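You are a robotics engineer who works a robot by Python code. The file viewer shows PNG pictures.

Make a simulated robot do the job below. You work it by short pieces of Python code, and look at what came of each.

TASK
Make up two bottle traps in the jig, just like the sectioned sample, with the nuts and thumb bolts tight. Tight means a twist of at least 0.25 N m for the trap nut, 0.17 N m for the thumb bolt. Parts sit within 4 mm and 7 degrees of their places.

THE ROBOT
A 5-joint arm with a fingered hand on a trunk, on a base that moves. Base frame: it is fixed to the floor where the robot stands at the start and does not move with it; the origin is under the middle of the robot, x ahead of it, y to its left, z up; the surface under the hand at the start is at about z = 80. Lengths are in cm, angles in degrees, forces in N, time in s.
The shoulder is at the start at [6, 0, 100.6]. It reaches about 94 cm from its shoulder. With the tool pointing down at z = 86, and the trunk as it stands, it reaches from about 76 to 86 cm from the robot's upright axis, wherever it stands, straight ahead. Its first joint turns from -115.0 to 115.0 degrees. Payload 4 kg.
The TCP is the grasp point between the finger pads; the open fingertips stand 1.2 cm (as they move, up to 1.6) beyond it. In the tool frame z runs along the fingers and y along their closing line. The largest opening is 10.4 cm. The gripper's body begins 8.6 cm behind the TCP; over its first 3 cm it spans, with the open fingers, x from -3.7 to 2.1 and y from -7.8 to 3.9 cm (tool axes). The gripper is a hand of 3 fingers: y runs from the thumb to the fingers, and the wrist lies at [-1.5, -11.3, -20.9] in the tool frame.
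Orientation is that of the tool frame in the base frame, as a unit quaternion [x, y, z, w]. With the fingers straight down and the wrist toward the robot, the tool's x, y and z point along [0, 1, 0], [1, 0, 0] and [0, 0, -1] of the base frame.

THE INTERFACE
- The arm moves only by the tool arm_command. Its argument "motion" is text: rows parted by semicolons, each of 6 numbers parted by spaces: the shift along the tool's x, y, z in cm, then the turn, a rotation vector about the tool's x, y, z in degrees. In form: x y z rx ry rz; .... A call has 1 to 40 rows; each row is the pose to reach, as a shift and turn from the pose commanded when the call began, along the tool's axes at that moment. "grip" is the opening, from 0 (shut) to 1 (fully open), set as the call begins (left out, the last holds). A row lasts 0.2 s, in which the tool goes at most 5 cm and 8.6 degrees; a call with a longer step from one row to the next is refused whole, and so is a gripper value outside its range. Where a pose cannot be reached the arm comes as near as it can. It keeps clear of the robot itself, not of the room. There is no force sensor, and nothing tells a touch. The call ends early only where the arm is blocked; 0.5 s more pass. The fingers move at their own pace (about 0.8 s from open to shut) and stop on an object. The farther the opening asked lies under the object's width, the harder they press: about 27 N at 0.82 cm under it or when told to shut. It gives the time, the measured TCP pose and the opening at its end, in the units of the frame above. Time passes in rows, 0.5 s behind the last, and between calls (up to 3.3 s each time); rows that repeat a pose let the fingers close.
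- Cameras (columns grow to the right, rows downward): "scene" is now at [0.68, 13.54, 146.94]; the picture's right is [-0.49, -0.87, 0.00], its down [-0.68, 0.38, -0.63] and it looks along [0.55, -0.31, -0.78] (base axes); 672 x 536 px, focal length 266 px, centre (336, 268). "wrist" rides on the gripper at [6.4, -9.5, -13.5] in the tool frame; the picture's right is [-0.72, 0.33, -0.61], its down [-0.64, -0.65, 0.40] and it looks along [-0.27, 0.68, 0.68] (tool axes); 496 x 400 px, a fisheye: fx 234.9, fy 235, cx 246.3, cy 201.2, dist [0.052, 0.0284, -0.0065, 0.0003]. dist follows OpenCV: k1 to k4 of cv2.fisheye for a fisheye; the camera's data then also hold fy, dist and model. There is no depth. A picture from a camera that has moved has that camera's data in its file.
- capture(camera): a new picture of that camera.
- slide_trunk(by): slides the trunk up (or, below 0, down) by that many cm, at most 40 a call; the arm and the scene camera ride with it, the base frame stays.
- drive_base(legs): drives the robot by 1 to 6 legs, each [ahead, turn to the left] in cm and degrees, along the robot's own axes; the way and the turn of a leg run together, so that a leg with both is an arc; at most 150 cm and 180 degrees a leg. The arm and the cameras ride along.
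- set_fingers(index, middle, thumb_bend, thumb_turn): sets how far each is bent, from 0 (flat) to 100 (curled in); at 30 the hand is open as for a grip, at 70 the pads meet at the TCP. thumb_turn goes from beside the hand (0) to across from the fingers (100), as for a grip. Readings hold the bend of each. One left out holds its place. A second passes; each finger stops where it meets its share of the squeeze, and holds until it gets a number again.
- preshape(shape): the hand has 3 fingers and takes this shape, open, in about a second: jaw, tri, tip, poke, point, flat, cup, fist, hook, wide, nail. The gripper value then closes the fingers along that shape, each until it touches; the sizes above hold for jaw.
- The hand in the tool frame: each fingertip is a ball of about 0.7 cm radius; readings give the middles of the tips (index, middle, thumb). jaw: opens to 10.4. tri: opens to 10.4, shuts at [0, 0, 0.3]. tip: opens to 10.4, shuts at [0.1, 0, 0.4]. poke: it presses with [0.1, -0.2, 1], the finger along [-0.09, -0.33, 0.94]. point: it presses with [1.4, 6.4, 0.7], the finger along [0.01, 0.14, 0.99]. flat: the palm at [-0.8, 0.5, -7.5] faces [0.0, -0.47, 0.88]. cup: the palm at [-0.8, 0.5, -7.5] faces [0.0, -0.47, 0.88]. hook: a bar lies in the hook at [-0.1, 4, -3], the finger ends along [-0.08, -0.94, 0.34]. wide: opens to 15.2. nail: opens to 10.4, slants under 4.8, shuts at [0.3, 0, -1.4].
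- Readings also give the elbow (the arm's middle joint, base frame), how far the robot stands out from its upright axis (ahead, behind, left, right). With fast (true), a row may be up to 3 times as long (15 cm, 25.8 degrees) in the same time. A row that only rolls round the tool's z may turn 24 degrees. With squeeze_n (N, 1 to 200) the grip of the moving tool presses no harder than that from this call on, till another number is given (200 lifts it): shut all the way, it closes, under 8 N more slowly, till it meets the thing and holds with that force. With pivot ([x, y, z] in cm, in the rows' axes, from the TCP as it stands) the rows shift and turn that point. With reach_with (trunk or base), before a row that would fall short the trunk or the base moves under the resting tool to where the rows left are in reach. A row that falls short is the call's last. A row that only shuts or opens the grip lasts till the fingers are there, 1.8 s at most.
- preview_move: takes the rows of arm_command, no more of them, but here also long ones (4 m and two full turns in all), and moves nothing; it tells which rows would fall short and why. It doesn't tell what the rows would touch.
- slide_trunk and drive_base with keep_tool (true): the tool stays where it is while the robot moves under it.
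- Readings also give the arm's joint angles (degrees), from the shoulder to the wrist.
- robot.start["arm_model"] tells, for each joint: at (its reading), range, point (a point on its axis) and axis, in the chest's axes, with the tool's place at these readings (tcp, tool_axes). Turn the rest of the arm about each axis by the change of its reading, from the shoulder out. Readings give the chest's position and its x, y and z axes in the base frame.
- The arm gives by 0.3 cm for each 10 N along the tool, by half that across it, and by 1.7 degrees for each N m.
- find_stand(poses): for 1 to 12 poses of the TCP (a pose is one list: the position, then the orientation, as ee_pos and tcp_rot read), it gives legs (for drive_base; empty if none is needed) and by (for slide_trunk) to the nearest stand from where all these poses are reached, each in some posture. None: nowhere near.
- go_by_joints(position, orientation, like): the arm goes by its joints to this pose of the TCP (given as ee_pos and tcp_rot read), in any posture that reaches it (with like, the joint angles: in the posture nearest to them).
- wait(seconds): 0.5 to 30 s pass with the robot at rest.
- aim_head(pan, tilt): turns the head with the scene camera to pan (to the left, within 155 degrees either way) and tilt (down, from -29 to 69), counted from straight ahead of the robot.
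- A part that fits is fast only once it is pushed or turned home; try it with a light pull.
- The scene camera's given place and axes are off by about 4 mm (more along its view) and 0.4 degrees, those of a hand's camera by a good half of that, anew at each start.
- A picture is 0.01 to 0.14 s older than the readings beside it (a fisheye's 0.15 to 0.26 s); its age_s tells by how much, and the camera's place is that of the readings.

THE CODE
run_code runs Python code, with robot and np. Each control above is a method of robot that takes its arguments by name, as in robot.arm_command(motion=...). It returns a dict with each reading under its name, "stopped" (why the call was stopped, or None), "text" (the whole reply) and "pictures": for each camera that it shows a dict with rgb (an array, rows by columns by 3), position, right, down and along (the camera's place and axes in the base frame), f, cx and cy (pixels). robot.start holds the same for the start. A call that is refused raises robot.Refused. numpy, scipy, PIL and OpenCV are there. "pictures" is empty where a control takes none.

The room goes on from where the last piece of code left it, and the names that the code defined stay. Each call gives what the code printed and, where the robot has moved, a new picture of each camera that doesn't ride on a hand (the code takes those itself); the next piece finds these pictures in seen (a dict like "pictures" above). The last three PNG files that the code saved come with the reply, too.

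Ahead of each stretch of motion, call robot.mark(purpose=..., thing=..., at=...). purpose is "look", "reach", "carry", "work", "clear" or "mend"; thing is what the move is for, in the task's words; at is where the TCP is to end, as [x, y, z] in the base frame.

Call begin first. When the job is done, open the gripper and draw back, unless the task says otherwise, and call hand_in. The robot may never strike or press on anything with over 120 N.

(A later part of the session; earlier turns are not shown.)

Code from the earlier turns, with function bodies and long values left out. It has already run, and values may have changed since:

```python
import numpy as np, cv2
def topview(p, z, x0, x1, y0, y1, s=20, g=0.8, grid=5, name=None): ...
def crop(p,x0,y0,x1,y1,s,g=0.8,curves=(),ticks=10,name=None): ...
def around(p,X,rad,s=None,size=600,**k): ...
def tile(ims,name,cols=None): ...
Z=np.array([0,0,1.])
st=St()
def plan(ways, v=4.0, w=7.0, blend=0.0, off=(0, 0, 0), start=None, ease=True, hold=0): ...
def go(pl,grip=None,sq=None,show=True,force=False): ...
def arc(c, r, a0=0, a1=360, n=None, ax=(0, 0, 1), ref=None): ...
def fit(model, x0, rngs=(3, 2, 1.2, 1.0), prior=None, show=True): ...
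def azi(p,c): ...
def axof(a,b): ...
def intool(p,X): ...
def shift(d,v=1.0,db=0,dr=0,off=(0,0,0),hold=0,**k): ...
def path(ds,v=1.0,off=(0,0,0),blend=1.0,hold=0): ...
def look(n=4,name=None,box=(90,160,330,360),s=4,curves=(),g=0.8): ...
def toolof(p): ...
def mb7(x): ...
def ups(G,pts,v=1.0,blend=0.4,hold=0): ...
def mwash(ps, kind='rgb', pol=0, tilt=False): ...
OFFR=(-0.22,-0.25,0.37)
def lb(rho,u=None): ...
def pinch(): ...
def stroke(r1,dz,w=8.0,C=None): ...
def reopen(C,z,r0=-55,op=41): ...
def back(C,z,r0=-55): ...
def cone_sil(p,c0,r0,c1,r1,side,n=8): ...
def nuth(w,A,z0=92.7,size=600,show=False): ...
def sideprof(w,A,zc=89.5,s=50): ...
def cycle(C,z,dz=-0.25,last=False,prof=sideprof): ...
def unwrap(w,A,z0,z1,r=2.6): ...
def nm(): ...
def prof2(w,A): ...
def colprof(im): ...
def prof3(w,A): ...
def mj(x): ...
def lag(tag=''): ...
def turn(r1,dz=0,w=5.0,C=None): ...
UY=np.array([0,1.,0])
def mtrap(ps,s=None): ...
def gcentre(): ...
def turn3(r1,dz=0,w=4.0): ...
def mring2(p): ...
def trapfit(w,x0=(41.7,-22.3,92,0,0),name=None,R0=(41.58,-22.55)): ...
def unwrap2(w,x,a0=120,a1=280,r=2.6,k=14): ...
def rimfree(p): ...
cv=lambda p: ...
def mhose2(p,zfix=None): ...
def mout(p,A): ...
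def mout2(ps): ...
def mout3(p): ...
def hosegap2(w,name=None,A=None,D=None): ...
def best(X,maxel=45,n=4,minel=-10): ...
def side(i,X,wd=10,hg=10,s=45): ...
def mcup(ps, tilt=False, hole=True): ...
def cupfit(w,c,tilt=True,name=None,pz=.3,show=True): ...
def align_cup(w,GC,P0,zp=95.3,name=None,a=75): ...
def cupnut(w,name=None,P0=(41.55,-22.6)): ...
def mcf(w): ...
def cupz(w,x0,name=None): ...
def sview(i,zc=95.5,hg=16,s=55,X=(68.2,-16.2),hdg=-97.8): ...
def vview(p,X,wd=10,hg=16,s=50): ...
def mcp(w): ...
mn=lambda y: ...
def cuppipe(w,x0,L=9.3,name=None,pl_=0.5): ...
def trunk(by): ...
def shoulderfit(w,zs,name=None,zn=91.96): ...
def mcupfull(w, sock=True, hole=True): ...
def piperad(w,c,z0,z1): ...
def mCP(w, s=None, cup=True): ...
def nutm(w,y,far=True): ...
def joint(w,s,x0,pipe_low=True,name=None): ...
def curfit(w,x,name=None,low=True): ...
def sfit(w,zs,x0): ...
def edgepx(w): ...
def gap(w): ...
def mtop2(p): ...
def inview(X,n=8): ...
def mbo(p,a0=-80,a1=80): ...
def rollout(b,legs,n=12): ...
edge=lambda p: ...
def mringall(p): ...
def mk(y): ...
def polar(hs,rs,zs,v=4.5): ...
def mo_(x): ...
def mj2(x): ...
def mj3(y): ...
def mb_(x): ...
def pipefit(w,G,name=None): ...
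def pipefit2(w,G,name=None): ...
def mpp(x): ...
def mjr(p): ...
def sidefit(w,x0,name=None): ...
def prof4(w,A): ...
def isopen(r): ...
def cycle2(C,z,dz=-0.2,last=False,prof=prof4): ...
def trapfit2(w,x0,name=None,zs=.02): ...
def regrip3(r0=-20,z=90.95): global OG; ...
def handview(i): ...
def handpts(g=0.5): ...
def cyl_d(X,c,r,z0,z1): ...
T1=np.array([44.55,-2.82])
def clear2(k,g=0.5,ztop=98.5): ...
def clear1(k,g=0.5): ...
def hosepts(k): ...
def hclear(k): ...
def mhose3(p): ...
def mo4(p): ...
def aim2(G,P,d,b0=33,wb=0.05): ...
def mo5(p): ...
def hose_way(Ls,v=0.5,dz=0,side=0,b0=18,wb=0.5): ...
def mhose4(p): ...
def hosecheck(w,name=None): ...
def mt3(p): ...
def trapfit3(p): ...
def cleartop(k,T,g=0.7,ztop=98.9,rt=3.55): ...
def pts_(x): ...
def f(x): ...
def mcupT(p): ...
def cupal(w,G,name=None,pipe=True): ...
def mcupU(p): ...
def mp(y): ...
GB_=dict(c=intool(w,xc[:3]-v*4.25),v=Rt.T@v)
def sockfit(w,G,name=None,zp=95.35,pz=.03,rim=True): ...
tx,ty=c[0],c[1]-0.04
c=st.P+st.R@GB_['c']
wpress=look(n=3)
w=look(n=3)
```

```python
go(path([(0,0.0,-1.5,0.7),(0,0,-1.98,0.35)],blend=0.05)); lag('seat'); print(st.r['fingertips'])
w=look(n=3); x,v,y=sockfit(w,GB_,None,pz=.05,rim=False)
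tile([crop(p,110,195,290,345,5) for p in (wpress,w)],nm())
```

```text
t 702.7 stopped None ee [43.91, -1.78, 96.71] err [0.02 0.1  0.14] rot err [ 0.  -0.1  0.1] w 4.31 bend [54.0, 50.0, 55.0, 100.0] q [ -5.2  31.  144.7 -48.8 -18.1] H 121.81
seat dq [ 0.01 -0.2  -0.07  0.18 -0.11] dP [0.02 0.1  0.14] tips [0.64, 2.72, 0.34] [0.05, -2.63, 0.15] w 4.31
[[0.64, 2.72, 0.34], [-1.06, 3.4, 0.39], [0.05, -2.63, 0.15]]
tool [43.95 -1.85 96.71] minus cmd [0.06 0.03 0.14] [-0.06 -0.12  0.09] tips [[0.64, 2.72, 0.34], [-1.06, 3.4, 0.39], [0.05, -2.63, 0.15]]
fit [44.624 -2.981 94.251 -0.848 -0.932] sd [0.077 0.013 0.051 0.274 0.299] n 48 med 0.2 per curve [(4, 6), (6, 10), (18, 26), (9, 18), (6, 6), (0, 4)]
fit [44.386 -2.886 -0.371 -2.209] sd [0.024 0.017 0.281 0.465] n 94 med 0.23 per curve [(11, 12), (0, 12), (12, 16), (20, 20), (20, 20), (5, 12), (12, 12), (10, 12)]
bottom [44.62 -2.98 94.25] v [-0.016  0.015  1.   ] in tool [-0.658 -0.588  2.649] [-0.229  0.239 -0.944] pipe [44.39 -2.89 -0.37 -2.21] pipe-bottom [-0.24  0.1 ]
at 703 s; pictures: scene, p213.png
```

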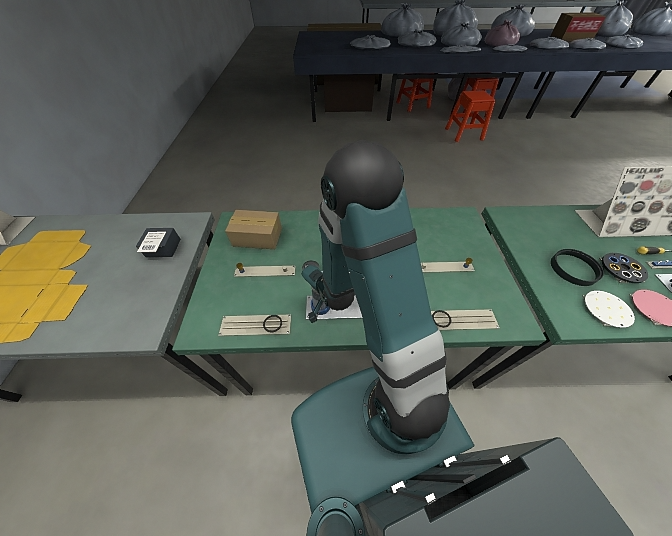

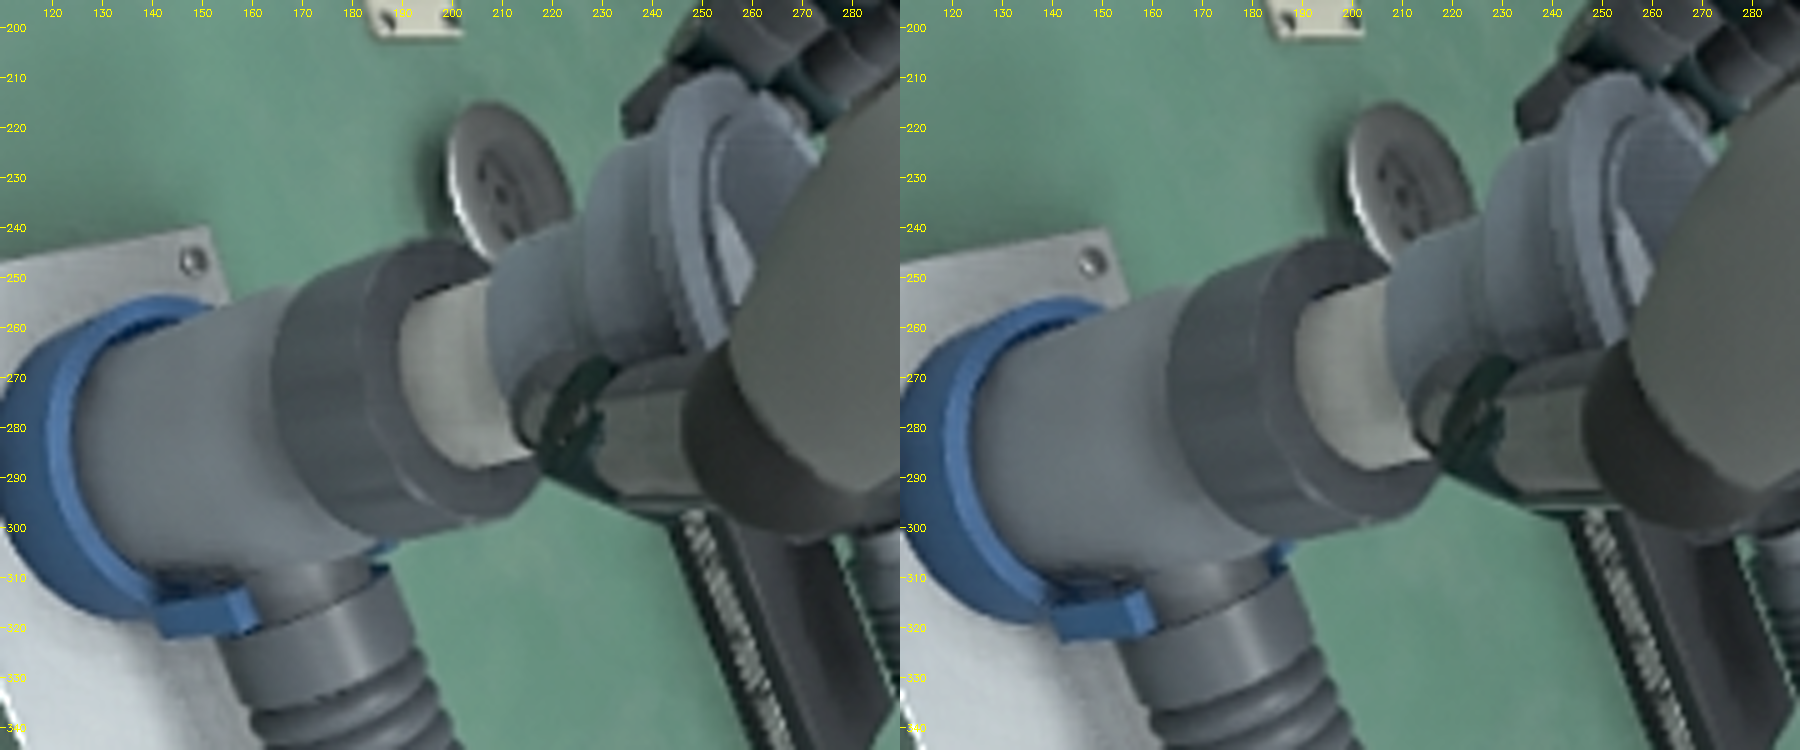

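```python
robot.mark(purpose='clear',thing='cup',at=[44.2,-2.2,102])
go(shift((0,0,0.08),v=0.3),grip=0.88,show=False); print(st.r['fingertips'])
wc=look(n=3)
robot.mark(purpose='reach',thing='black gasket',at=[40.5,15.5,81.8])
c=st.P+st.R@np.array(OFFR)
pl=plan([(c[0],c[1],101.3,st.beta-3,st.rho+3,2.0),(43,7,101,40,-4,4),(40.5,14.5,93,37,0,4.5),(40.3,15.26,84.0,37,0,3)],off=OFFR,blend=2)
print(len(pl),[round(cleartop(k,T1,g=.85,ztop=98.7,rt=3.39),1) for k in pl],[k['ok'] for k in pl].count(False))
crop(wc,130,180,320,330,5,name=nm())
```

```text
[[0.57, 5.4, 0.43], [-1.06, 5.35, 0.45], [-0.09, -5.44, 0.28]]
tool [43.88 -1.82 96.68] minus cmd [-0.01  0.06  0.03] [-0.07  0.06  0.07] tips [[0.57, 5.4, 0.43], [-1.06, 5.35, 0.45], [-0.09, -5.44, 0.28]]
12 [np.float64(0.7), np.float64(1.0), np.float64(0.8), np.float64(1.7), np.float64(4.0), np.float64(7.0), np.float64(9.2), np.float64(9.5), np.float64(9.4), np.float64(9.0), np.float64(8.5), np.float64(8.5)] 0
at 704 s; pictures: scene, p214.png
```

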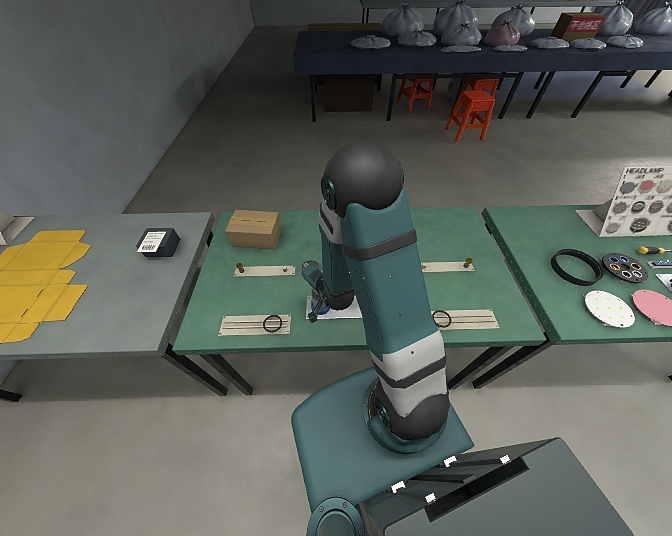

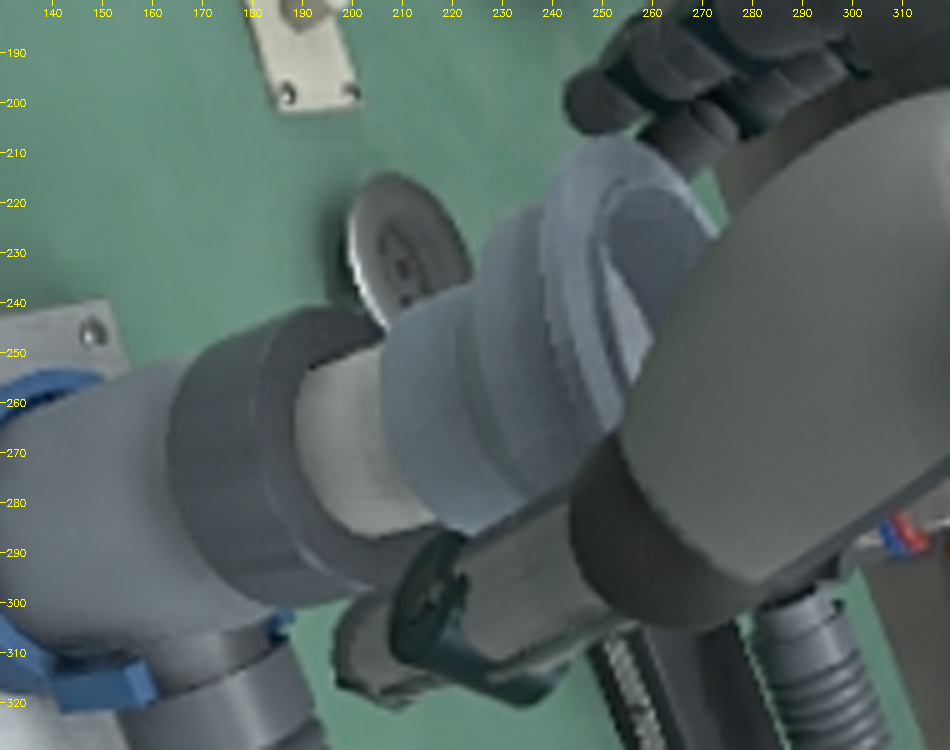

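```python
go(pl)
w=look(n=3)
m=mwash([w],'L',1); xk=fit(m,[40.3,15.26,81.52,3.39,2.78,.35],prior=[1,1,.001,.01,.01,.001],rngs=(5,3,2,1.2,1)); print(intool(w,xk[:3]))
tile([around(w,xk[:3],7,size=800,curves=[k[1][0] for k in m(xk)]),topview(w,81.17,xk[0]-6,xk[0]+6,xk[1]-6,xk[1]+6,s=60,grid=1)],nm())
```

```text
t 706.8 stopped None ee [40.23, 15.75, 84.49] err [-0.15  0.17  0.12] rot err [ 0.1  0.2 -0.1] w 9.19 bend [33.0, 35.0, 36.0, 98.0] q [-25.6  51.4 121.4 -29.7   0.4] H 121.8
tool [40.31 15.76 84.48] minus cmd [-0.06  0.18  0.11] [ 0.09  0.18 -0.12] tips [[0.59, 5.35, 0.44], [-1.06, 5.35, 0.45], [-0.09, -5.44, 0.28]]
fit [40.334 15.19  81.52   3.409  2.79   0.35 ] sd [0.003 0.005 0.    0.004 0.003 0.   ] n 70 med 0.09 per curve [(15, 25), (18, 25), (15, 21), (16, 21)]
[-0.485 -0.309  2.957]
at 707 s; pictures: scene, p215.png
```

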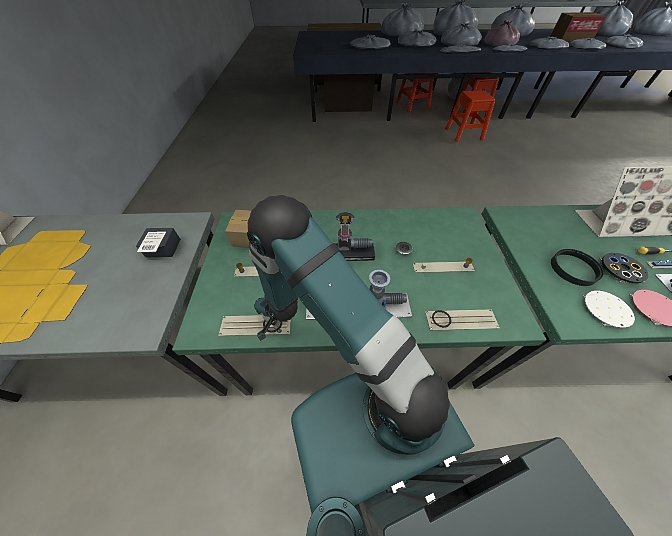

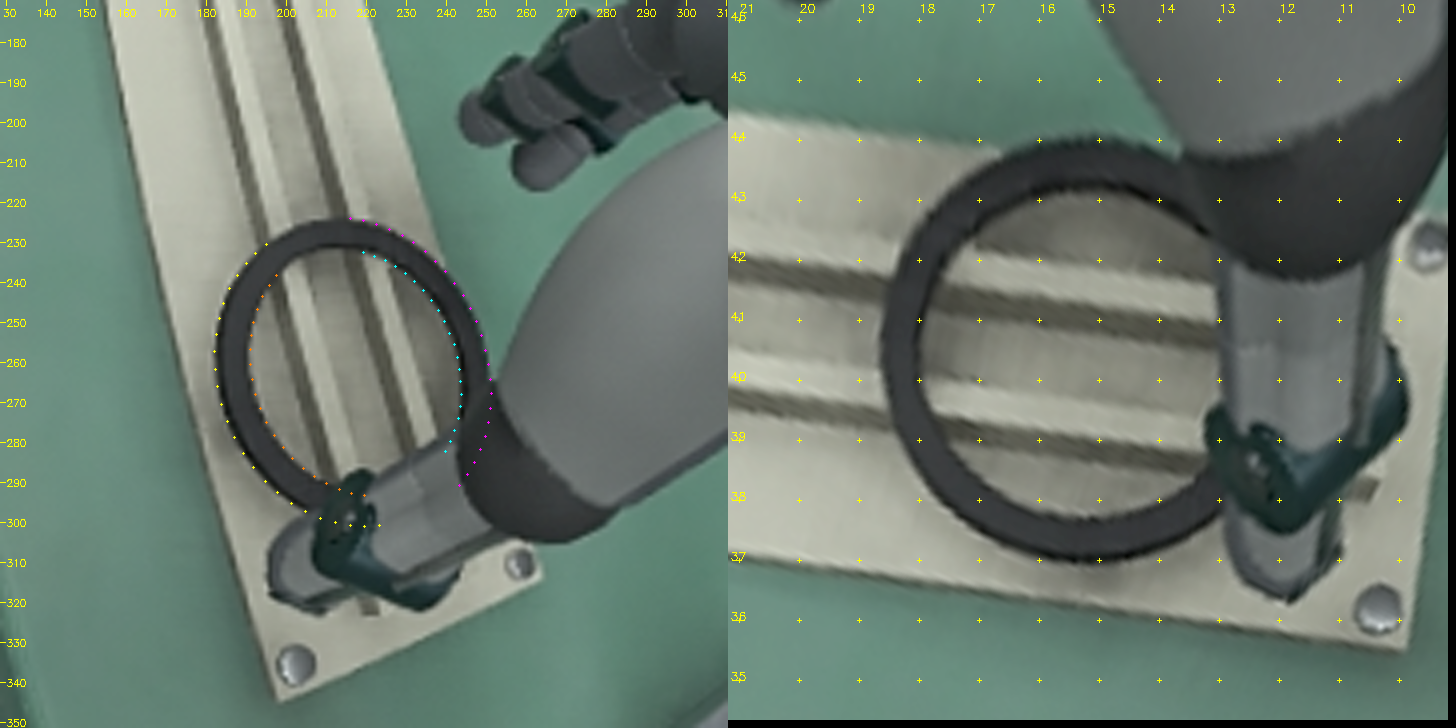

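```python
OFFK=np.array([-0.24,-0.15,0.36]); rho=8; b=lb(rho,UY); print(b)
go(plan([(40.33,15.10,82.6,b,rho,1.2),(40.33,15.10,81.33,b,rho,0.8)],off=OFFK,blend=0.1),grip=0.76); lag()
w=look(n=2); xk=fit(mwash([w],'L',1),[40.3,15.2,81.52,3.40,2.78,.35],prior=[1,1,.001,.01,.01,.001],rngs=(5,3,2,1.2,1)); print(intool(w,xk[:3]-[0,0,.175]))
Pt,Rt=toolof(w); print(np.array(st.r['fingertips'])@Rt.T+Pt)
```

```text
37.269671006943426
t 708.3 stopped None ee [40.35, 15.49, 81.81] err [-0.01  0.13  0.1 ] rot err [-0.1  0.   0.1] w 7.79 bend [40.0, 40.0, 41.0, 99.0] q [-24.7  56.1 119.7 -33.    7.8] H 121.8
 dq [-0.02 -0.13 -0.14  0.34 -0.2 ] dP [-0.01  0.13  0.1 ] tips [0.56, 4.72, 0.41] [-0.05, -4.71, 0.31] w 7.79
tool [40.39 15.4  81.81] minus cmd [0.03 0.05 0.1 ] [-0.16  0.    0.14] tips [[0.56, 4.72, 0.41], [-1.13, 4.73, 0.45], [-0.05, -4.71, 0.31]]
fit [40.411 15.157 81.52   3.411  2.785  0.35 ] sd [0.005 0.009 0.001 0.007 0.005 0.001] n 56 med 0.13 per curve [(11, 25), (15, 25), (10, 21), (14, 21)]
[-0.266 -0.099  0.442]
[[44.25  18.184 81.438]
 [45.063 16.712 81.26 ]
 [36.265 13.129 81.501]]
at 708 s; pictures: scene
```

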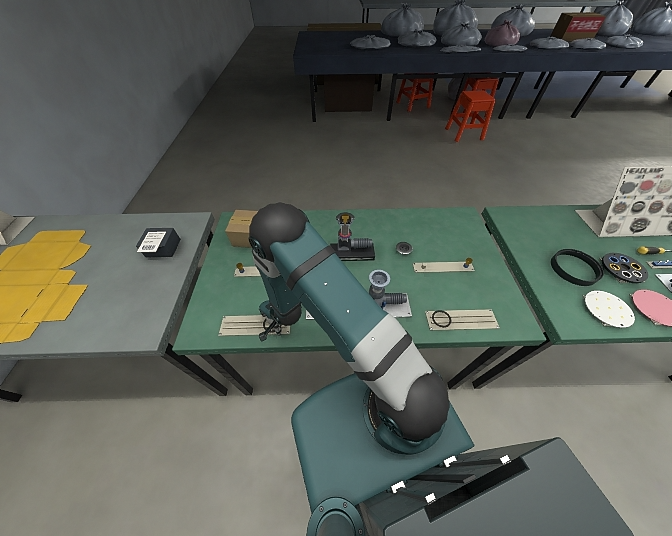

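```python
go(shift((0,0,-0.05),v=0.3),grip=0.0,sq=6); print(st.r['fingertips'],gcentre())
w=look(n=3)
def kfit(w,c,v=Z,name=None,pz=.03):
    m=mwash([w],'L',1,tilt=True); x=fit(m,[*(np.array(c)+v*.175),3.405,2.785,.35,-np.degrees(v[1]),np.degrees(v[0])],prior=[1,1,pz,.003,.003,.001,4,4],rngs=(4,3,2,1.2,1))
    v=axof(x[6],x[7])[:,2]; c=x[:3]-v*.175; Pt,Rt=toolof(w); G=dict(c=intool(w,c),v=Rt.T@v)
    print('ring',c.round(2),'v',v.round(3),G,'tips r,z',[(round(np.linalg.norm(np.cross(t-G['c'],G['v'])),2),round((t-G['c'])@G['v'],2)) for t in np.array(st.r['fingertips'])])
    if name: around(w,c,6,size=800,curves=[k[1][0] for k in m(x)],name=name)
    return c,v,G
c,v,GK=kfit(w,[40.4,15.16,81.345],name=nm())
```

```text
t 709.4 stopped None ee [40.34, 15.49, 81.8] err [-0.02  0.13  0.14] rot err [-0.1  0.   0.1] w 6.17 bend [46.0, 46.0, 46.0, 100.0] q [-24.7  56.1 119.7 -33.    7.8] H 121.8
[[0.67, 3.81, 0.43], [-1.09, 3.76, 0.42], [0.08, -3.92, 0.34]] (array([-0.102, -0.019,  0.397]), np.float64(3.905643362586196))
tool [40.38 15.4  81.8 ] minus cmd [0.02 0.05 0.14] [-0.16 -0.    0.15] tips [[0.67, 3.81, 0.43], [-1.09, 3.76, 0.42], [0.08, -3.92, 0.34]]
fit [40.471 15.117 81.521  3.405  2.785  0.35   0.472 -0.562] sd [0.01  0.005 0.013 0.001 0.001 0.    0.282 0.13 ] n 51 med 0.09 per curve [(8, 25), (13, 25), (10, 21), (12, 21)]
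ring [40.47 15.12 81.35] v [-0.01  -0.008  1.   ] {'c': array([-0.328, -0.057,  0.431]), 'v': array([ 0.079, -0.014, -0.997])} tips r,z [(np.float64(3.99), np.float64(0.03)), (np.float64(3.89), np.float64(-0.1)), (np.float64(3.88), np.float64(0.18))]
at 709 s; pictures: scene, p216.png
```

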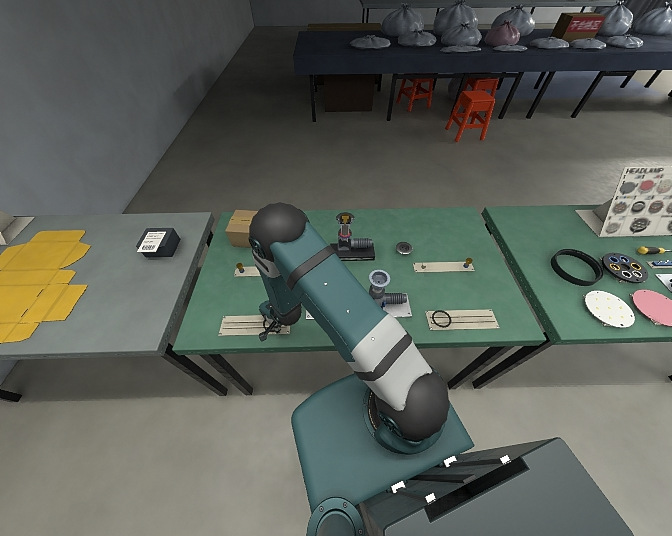

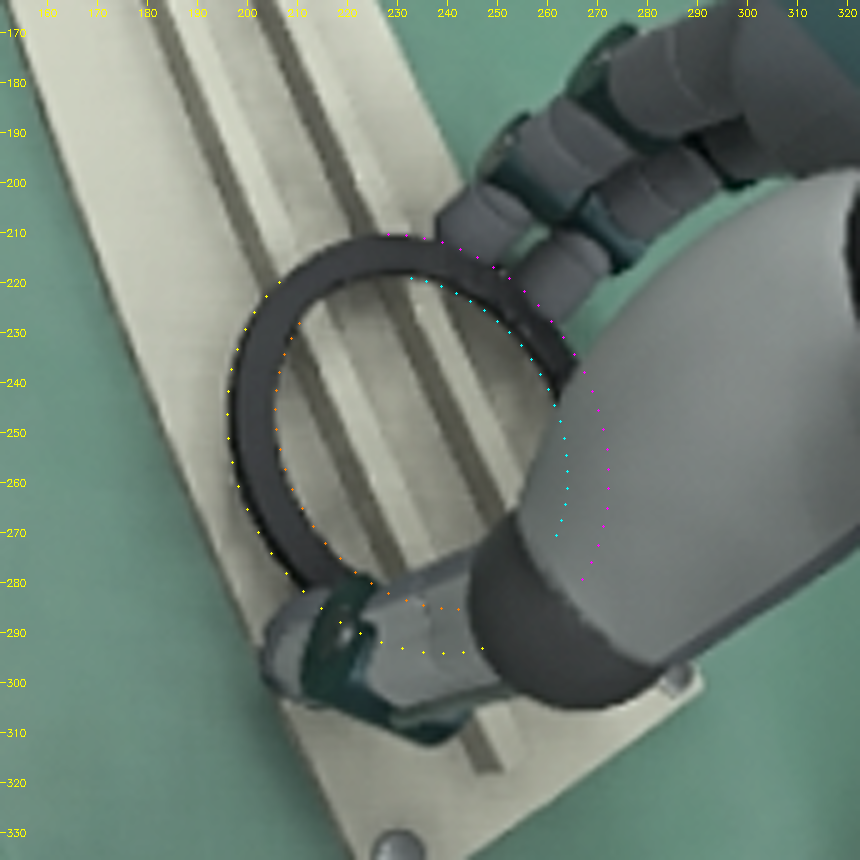

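```python
robot.mark(purpose='carry',thing='black gasket',at=[44.7,-2.5,99.3])
c0=st.P+st.R@GK['c']
pl=plan([(c0[0],c0[1],c0[2]+2.5,st.beta,st.rho,1.3),(41.2,12.5,95,st.beta,st.rho,3.5),(42.8,6,101.5,st.beta,st.rho,3.5),(44.5,-2.85,101.5,st.beta,st.rho,2.5),(44.5,-2.85,100.0,st.beta,st.rho,1.0)],off=GK['c'],blend=2)
print(len(pl)); go(pl)
w=look(n=3); Pt,Rt=toolof(w)
c,v,GK=kfit(w,Pt+Rt@GK['c'],Rt@GK['v'],name=nm())
```

```text
15
t 712.8 stopped None ee [44.35, -2.5, 100.45] err [-0.18  0.06 -0.01] rot err [ 0.1  0.2 -0.2] w 6.12 bend [47.0, 46.0, 46.0, 100.0] q [ -2.1  20.1 137.2 -14.3   8.3] H 121.8
tool [ 44.39  -2.46 100.39] minus cmd [-0.14  0.1  -0.07] [ 0.13  0.23 -0.1 ] tips [[0.58, 3.66, 0.4], [-1.09, 3.76, 0.42], [-0.04, -3.75, 0.3]]
fit [ 44.462  -2.763 100.106   3.405   2.786   0.35    1.545  -0.116] sd [0.011 0.005 0.014 0.001 0.001 0.    0.319 0.141] n 50 med 0.1 per curve [(7, 25), (14, 25), (10, 21), (11, 21)]
ring [44.46 -2.76 99.93] v [-0.002 -0.027  1.   ] {'c': array([-0.348,  0.047,  0.429]), 'v': array([ 0.06 , -0.009, -0.998])} tips r,z [(np.float64(3.73), np.float64(0.05)), (np.float64(3.79), np.float64(-0.07)), (np.float64(3.81), np.float64(0.18))]
at 713 s; pictures: scene, p217.png
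```

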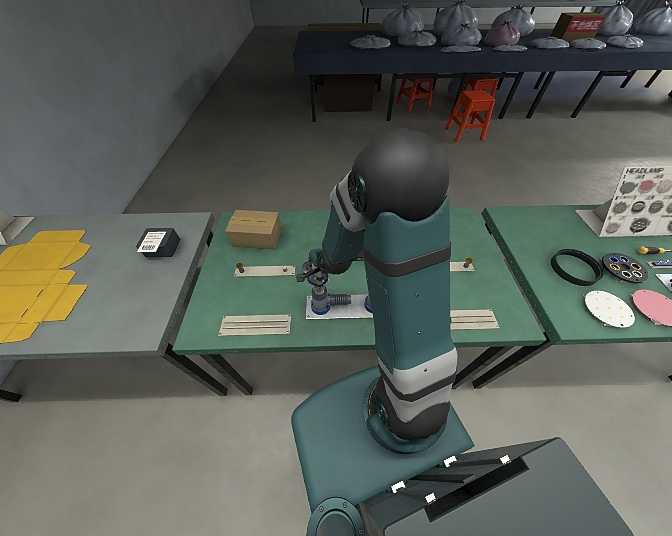

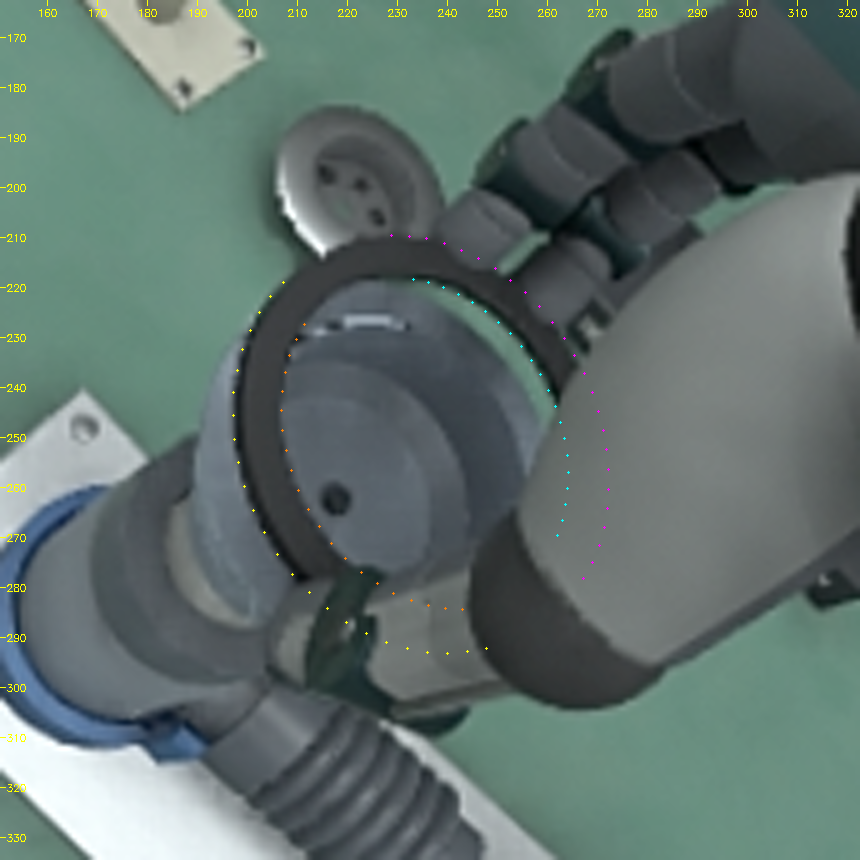

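```python
def cupunder(w,P0,z=98.55,pz=.01,name=None,extra=()):
    def m(x):
        c=np.array(x[:3]); v=axof(x[3],x[4])[:,2]; az=azi(w,c)
        return [(w,arc(c,3.39,az-20,az+75,ax=v),'br',-1),(w,arc(c,3.39,az+125,az+215,ax=v),'rgb',0),(w,arc(c+v*.2,2.5,az-25,az+60,ax=v),'L',1),(w,arc(c-v*2.14,0.27,ax=v,n=12),'L',1),
                (w,arc(c-v*6.58,2.603,az+120,az+230,ax=v),'L',-1),(w,arc(c-v*8.91,2.603,az+120,az+240,ax=v),'L',1)]
    x=fit(m,[*P0,z,0,0],prior=[1,1,pz,2,2],rngs=(5,3,2,1.2,1))
    if name: around(w,x[:3]-Z,6,size=900,curves=[k[1][0] for k in m(x)]+list(extra),name=name)
    return x
xc=cupunder(w,(44.6,-2.9),pz=.1,name=nm()); print('cup-ring',xc[:2]-c[:2])
xc=cupunder(w,(44.6,-2.9),pz=.003); print('cup-ring',xc[:2]-c[:2])
```

```text
fit [44.307 -2.824 98.653  0.58  -0.169] sd [0.075 0.019 0.09  0.204 0.389] n 64 med 0.22 per curve [(2, 15), (6, 15), (5, 14), (12, 12), (14, 18), (20, 20)]
cup-ring [-0.156 -0.066]
fit [44.389 -2.834 98.55   0.592  0.196] sd [0.013 0.015 0.003 0.151 0.126] n 67 med 0.19 per curve [(2, 15), (7, 15), (7, 14), (12, 12), (14, 18), (20, 20)]
cup-ring [-0.073 -0.076]
at 713 s; pictures: p218.png
```

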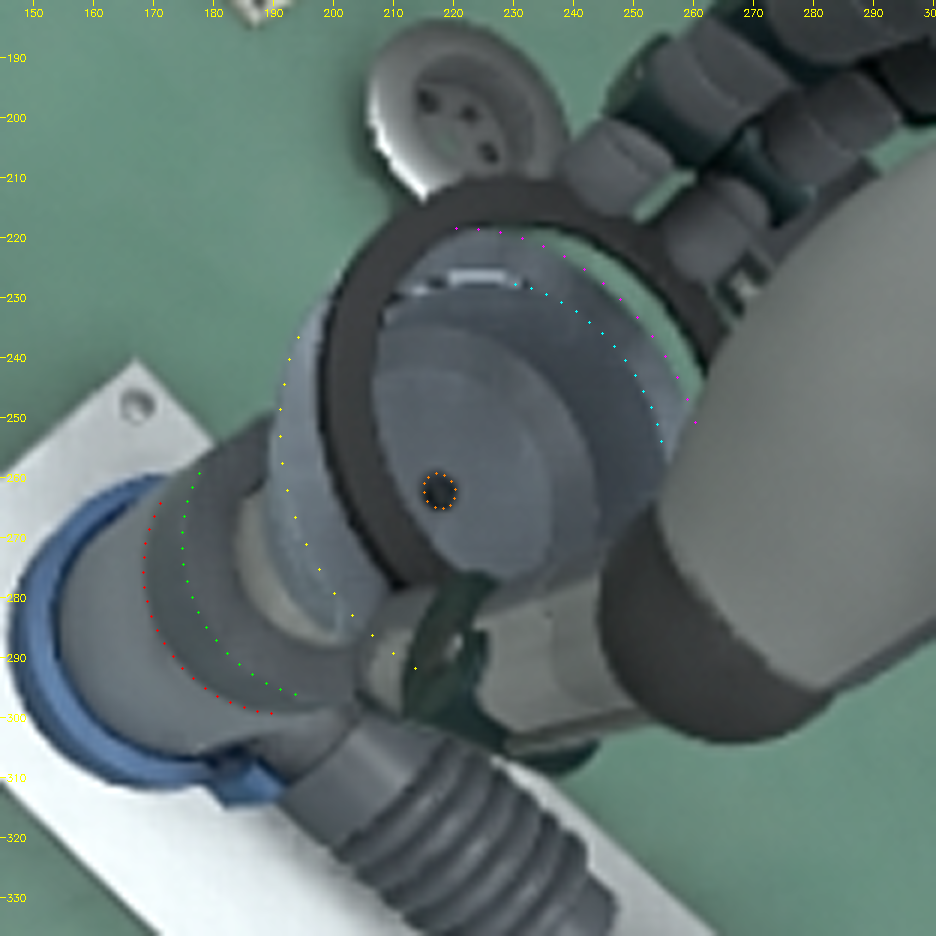

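```python
cc_=st.P+st.R@GK['c']; tx,ty=cc_[0]-0.08,cc_[1]-0.075; dz=cc_[2]-c[2]
go(ups(GK,[(tx,ty,99.15+dz,0.5)])); lag()
w=look(n=3); Pt,Rt=toolof(w)
c,v,GK=kfit(w,Pt+Rt@GK['c'],Rt@GK['v'])
def cupunder(w,P0,z=98.55,pz=.01,name=None,extra=()):
    def m(x):
        c=np.array(x[:3]); v=axof(x[3],x[4])[:,2]; az=azi(w,c)
        return [(w,arc(c+v*.2,2.5,az-25,az+60,ax=v),'L',1),(w,arc(c-v*2.14,0.27,ax=v,n=12),'L',1),
                (w,arc(c-v*6.58,2.603,az+120,az+230,ax=v),'L',-1),(w,arc(c-v*8.91,2.603,az+120,az+240,ax=v),'L',1)]
    x=fit(m,[*P0,z,0,0],prior=[1,1,pz,2,2],rngs=(5,3,2,1.2,1))
    if name: around(w,x[:3]-Z*.5,5,size=900,curves=[k[1][0] for k in m(x)]+list(extra),name=name)
    return x
xc=cupunder(w,(44.45,-2.85),pz=.003,name=nm()); print('cup-ring',xc[:2]-c[:2])
```

```text
t 713.9 stopped None ee [44.44, -2.63, 99.7] err [ 0.   -0.01  0.03] rot err [ 0.   0.2 -0.2] w 5.96 bend [47.0, 46.0, 48.0, 100.0] q [ -2.1  21.1 136.8 -14.5   6.1] H 121.8
 dq [ 0.01 -0.13 -0.1   0.28  0.3 ] dP [ 0.   -0.01  0.03] tips [0.58, 3.66, 0.4] [-0.1, -3.81, 0.28] w 5.96
tool [44.41 -2.57 99.72] minus cmd [-0.03  0.06  0.05] [ 0.12  0.16 -0.24] tips [[0.58, 3.66, 0.4], [-1.09, 3.76, 0.42], [-0.1, -3.81, 0.28]]
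fit [44.51  -2.953 99.445  3.405  2.785  0.35  -0.217  0.45 ] sd [0.012 0.006 0.016 0.002 0.002 0.001 0.373 0.15 ] n 51 med 0.11 per curve [(6, 25), (14, 25), (10, 21), (13, 21)]
ring [44.51 -2.95 99.27] v [0.008 0.004 1.   ] {'c': array([-0.426,  0.057,  0.423]), 'v': array([ 0.066, -0.003, -0.998])} tips r,z [(np.float64(3.74), np.float64(0.08)), (np.float64(3.76), np.float64(-0.05)), (np.float64(3.88), np.float64(0.17))]
fit [44.399 -2.771 98.55   0.655 -0.024] sd [0.025 0.035 0.003 0.299 0.206] n 53 med 0.19 per curve [(2, 14), (12, 12), (14, 18), (20, 20)]
cup-ring [-0.109  0.183]
at 714 s; pictures: scene, p219.png
```

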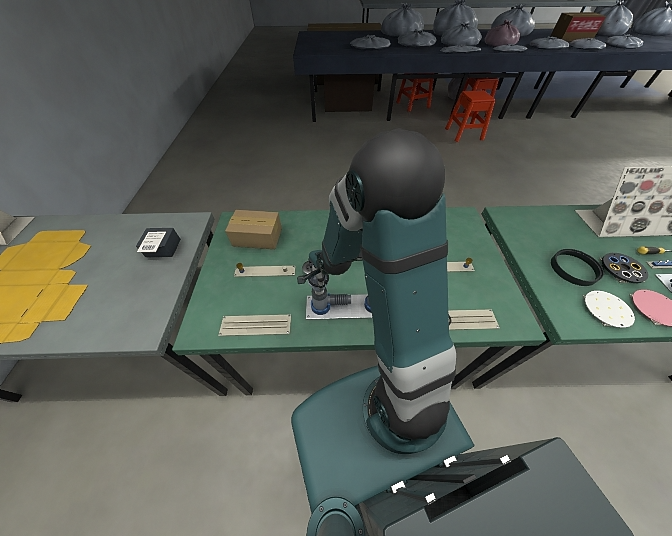

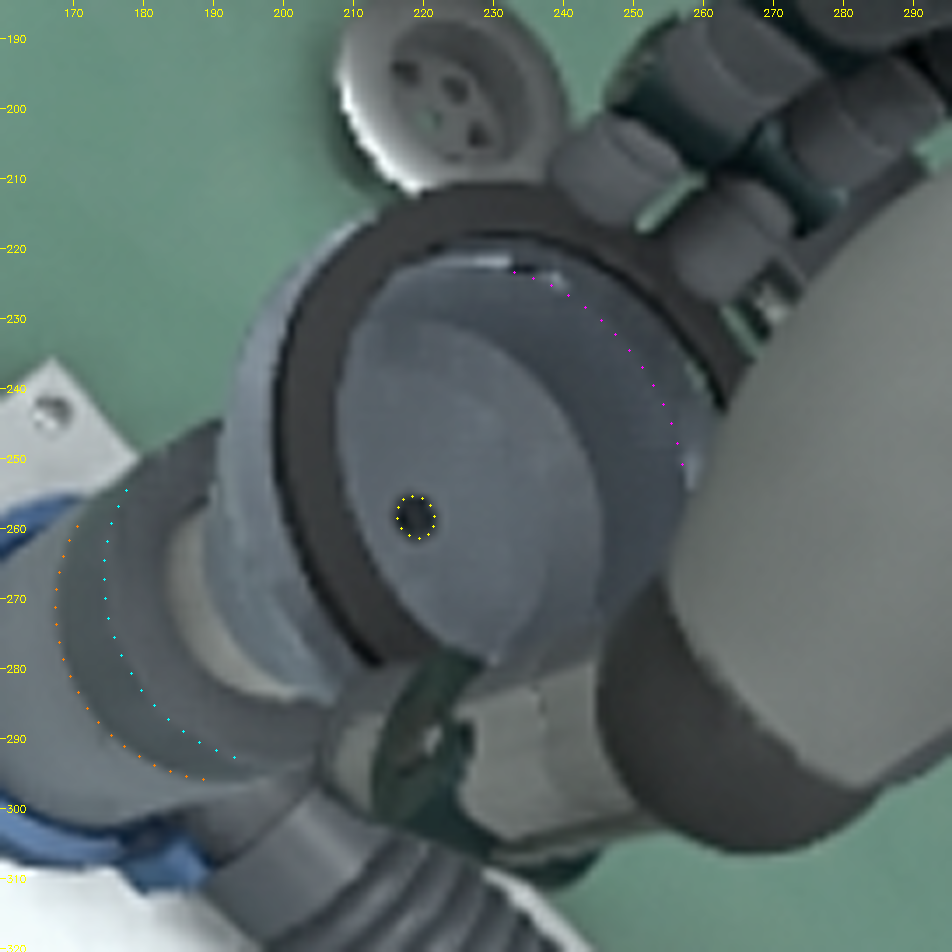

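```python
go(path([(-0.1,0.16,-0.05,0.3),(-0.1,0.16,-0.5,0.3)],off=GK['c'],blend=0.03)); lag(); print(st.r['fingertips'])
w=look(n=3); Pt,Rt=toolof(w)
c,v,GK2=kfit(w,Pt+Rt@GK['c'],Rt@GK['v'])
xc=cupunder(w,(44.45,-2.85),pz=.003,name=nm()); print('cup-ring',xc[:2]-c[:2])
```

```text
t 715.2 stopped None ee [44.35, -2.44, 99.24] err [0.01 0.02 0.07] rot err [ 0.1  0.  -0.1] w 6.05 bend [47.0, 46.0, 47.0, 100.0] q [ -2.3  21.9 136.8 -15.4   5.9] H 121.8
 dq [ 0.04 -0.18 -0.17  0.3   0.1 ] dP [0.01 0.02 0.07] tips [0.58, 3.66, 0.4] [-0.01, -3.86, 0.25] w 6.05
[[0.58, 3.66, 0.4], [-1.09, 3.76, 0.42], [-0.01, -3.86, 0.25]]
tool [44.41 -2.45 99.27] minus cmd [0.07 0.02 0.1 ] [ 0.08  0.05 -0.05] tips [[0.58, 3.66, 0.4], [-1.09, 3.76, 0.42], [-0.01, -3.86, 0.25]]
fit [44.54  -2.819 98.99   3.404  2.786  0.35  -0.717  0.432] sd [0.013 0.006 0.016 0.002 0.002 0.001 0.365 0.156] n 50 med 0.11 per curve [(6, 25), (14, 25), (9, 21), (13, 21)]
ring [44.54 -2.82 98.82] v [0.008 0.013 1.   ] {'c': array([-0.417,  0.084,  0.428]), 'v': array([ 0.073, -0.   , -0.997])} tips r,z [(np.float64(3.71), np.float64(0.1)), (np.float64(3.74), np.float64(-0.04)), (np.float64(3.96), np.float64(0.21))]
fit [44.39  -2.829 98.55   0.932 -0.333] sd [0.016 0.029 0.003 0.288 0.155] n 57 med 0.2 per curve [(9, 14), (12, 12), (11, 18), (20, 20)]
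cup-ring [-0.148 -0.008]
at 715 s; pictures: scene, p220.png
```

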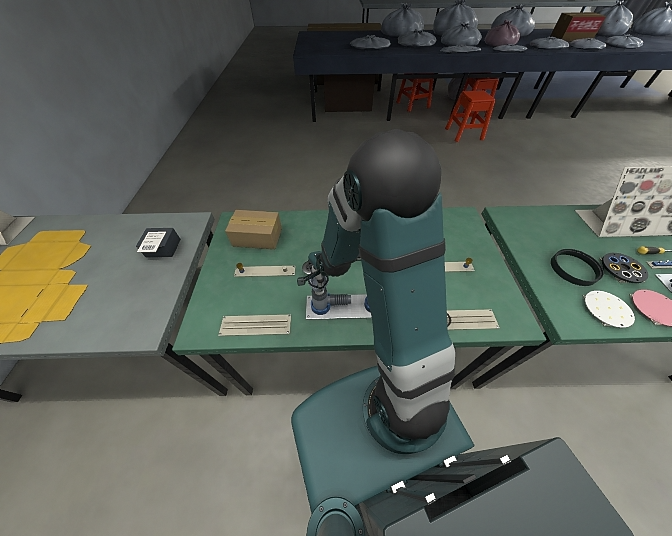

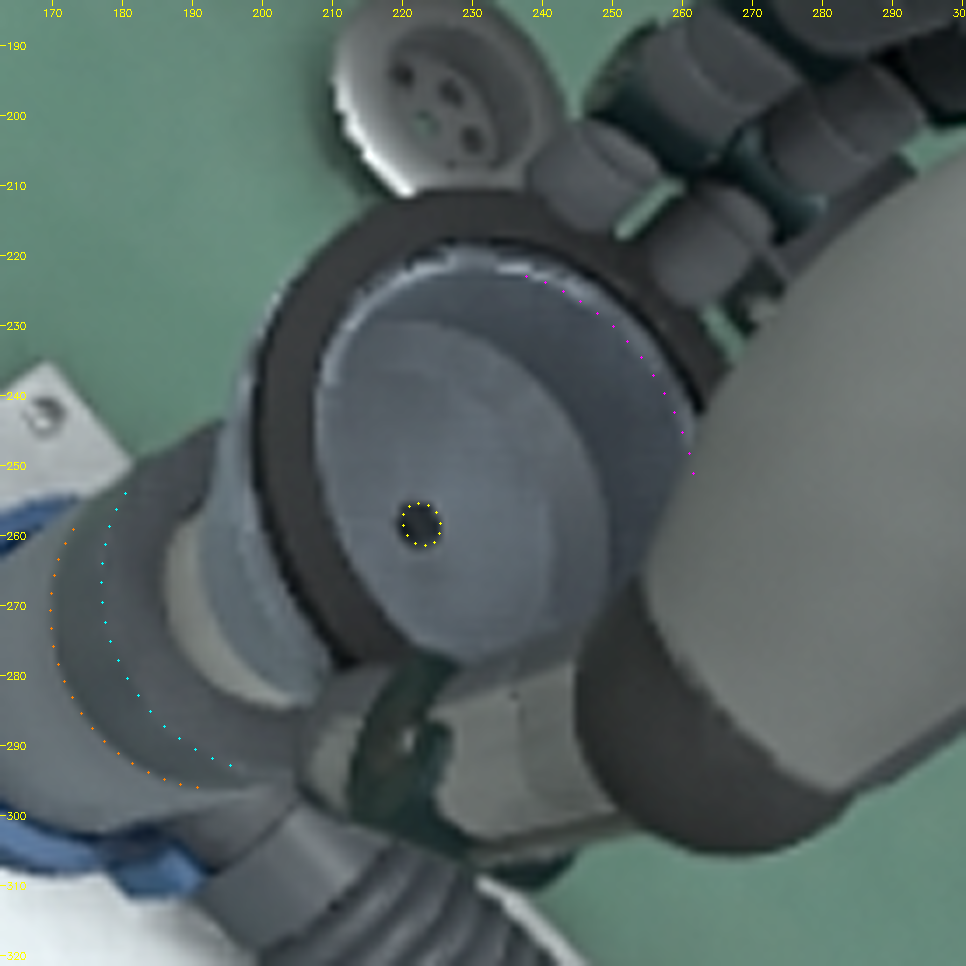

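```python
go(shift((-0.08,0,-0.14),v=0.3),show=False); lag(); print(st.r['fingertips'])
robot.mark(purpose='clear',thing='black gasket',at=[45,-2.4,102])
go(shift((0,0,0)),grip=0.82,show=False)
w=look(n=4); Pt,Rt=toolof(w)
c,v,_=kfit(w,[44.45,-2.83,98.72],Z,pz=.01)
xc=cupunder(w,(44.45,-2.85),pz=.003,name=nm()); print('cup-ring',xc[:2]-c[:2])
```

```text
dq [-0.04 -0.26 -0.2   0.51  0.1 ] dP [-0.01 -0.1   0.28] tips [0.58, 3.66, 0.4] [-0.01, -3.86, 0.25] w 5.99
[[0.58, 3.66, 0.4], [-1.09, 3.76, 0.42], [-0.01, -3.86, 0.25]]
tool [44.25 -2.43 99.11] minus cmd [-0.01  0.03  0.08] [-0.02  0.09 -0.04] tips [[0.6, 4.96, 0.37], [-1.09, 5.07, 0.38], [-0.08, -5.06, 0.26]]
fit [44.576 -2.837 98.896  3.406  2.785  0.35   0.092 -0.556] sd [0.007 0.008 0.006 0.002 0.002 0.001 0.436 0.154] n 57 med 0.11 per curve [(9, 25), (16, 25), (9, 21), (15, 21)]
ring [44.58 -2.84 98.72] v [-0.01  -0.002  1.   ] {'c': array([-0.469,  0.272,  0.361]), 'v': array([ 0.06 , -0.02 , -0.998])} tips r,z [(np.float64(4.81), np.float64(-0.04)), (np.float64(4.84), np.float64(-0.15)), (np.float64(5.34), np.float64(0.23))]
fit [44.492 -2.819 98.55   0.435  0.265] sd [0.017 0.024 0.003 0.24  0.159] n 57 med 0.2 per curve [(8, 14), (12, 12), (12, 18), (20, 20)]
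cup-ring [-0.086  0.017]
at 717 s; pictures: scene, p221.png
```

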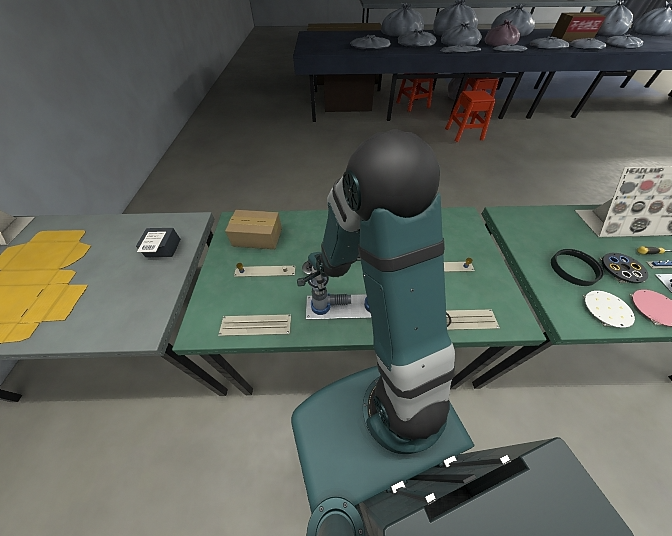

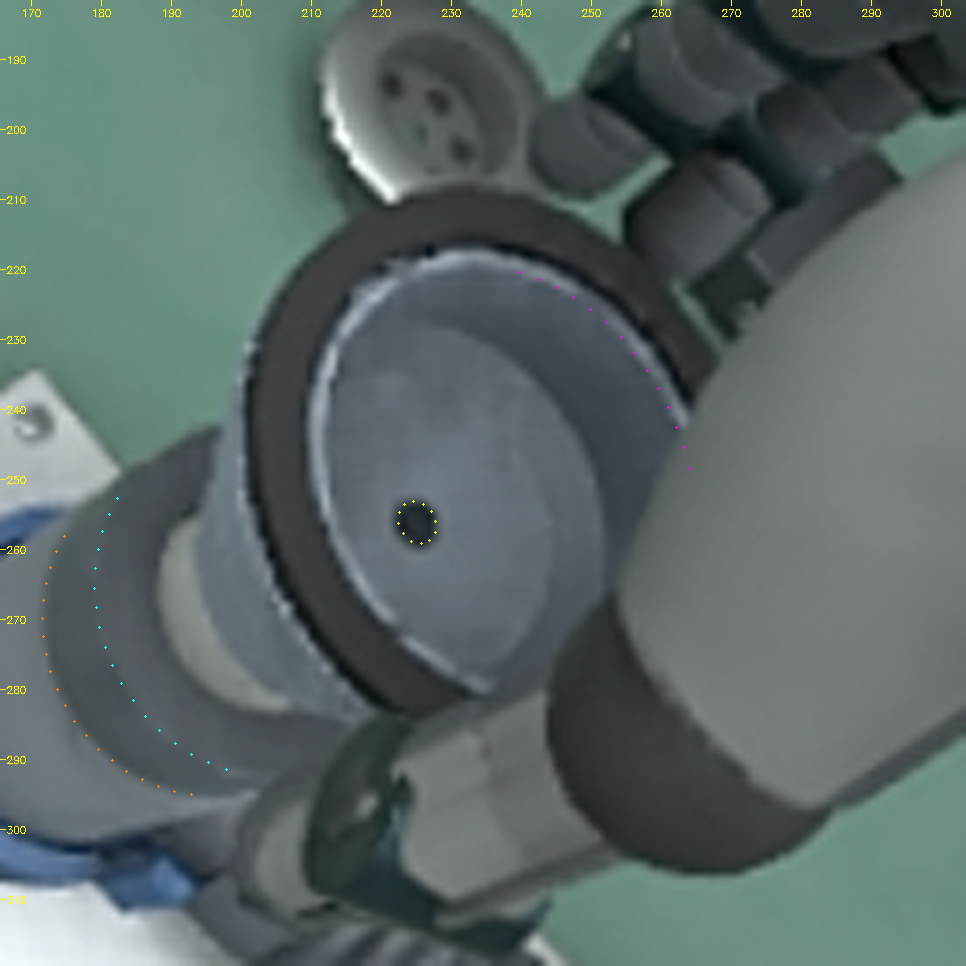

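```python
robot.mark(purpose='reach',thing='strainer',at=[63.4,-0.8,82.1])
c=st.P+st.R@OFFK
pl=plan([(c[0],c[1],101.3,st.beta,st.rho,2),(56,-1.8,100,37,2,4.5),(63.6,-1.1,93,37,0,4),(63.25,-1.1,84.6,37,0,3)],off=OFFK,blend=2.5)
print(len(pl),[round(cleartop(k,T1,g=.82,ztop=98.9,rt=3.4),1) for k in pl])
go(pl)
w=look(n=4,name=nm(),box=(140,190,290,330),s=6)
```

```text
11 [np.float64(0.6), np.float64(1.3), np.float64(1.3), np.float64(0.8), np.float64(3.3), np.float64(5.1), np.float64(7.9), np.float64(6.3), np.float64(4.8), np.float64(4.3), np.float64(3.8)]
t 719.3 stopped None ee [63.33, -0.92, 84.92] err [-0.02 -0.08 -0.04] rot err [ 0.2  0.  -0.3] w 8.59 bend [37.0, 37.0, 37.0, 98.0] q [-0.3 60.3 91.7 -8.9  0.3] H 121.8
tool [63.32 -0.87 84.87] minus cmd [-0.03 -0.03 -0.09] [ 0.13  0.07 -0.24] tips [[0.6, 4.96, 0.37], [-1.09, 5.07, 0.38], [0.0, -5.14, 0.28]]
at 719 s; pictures: scene, p222.png
```

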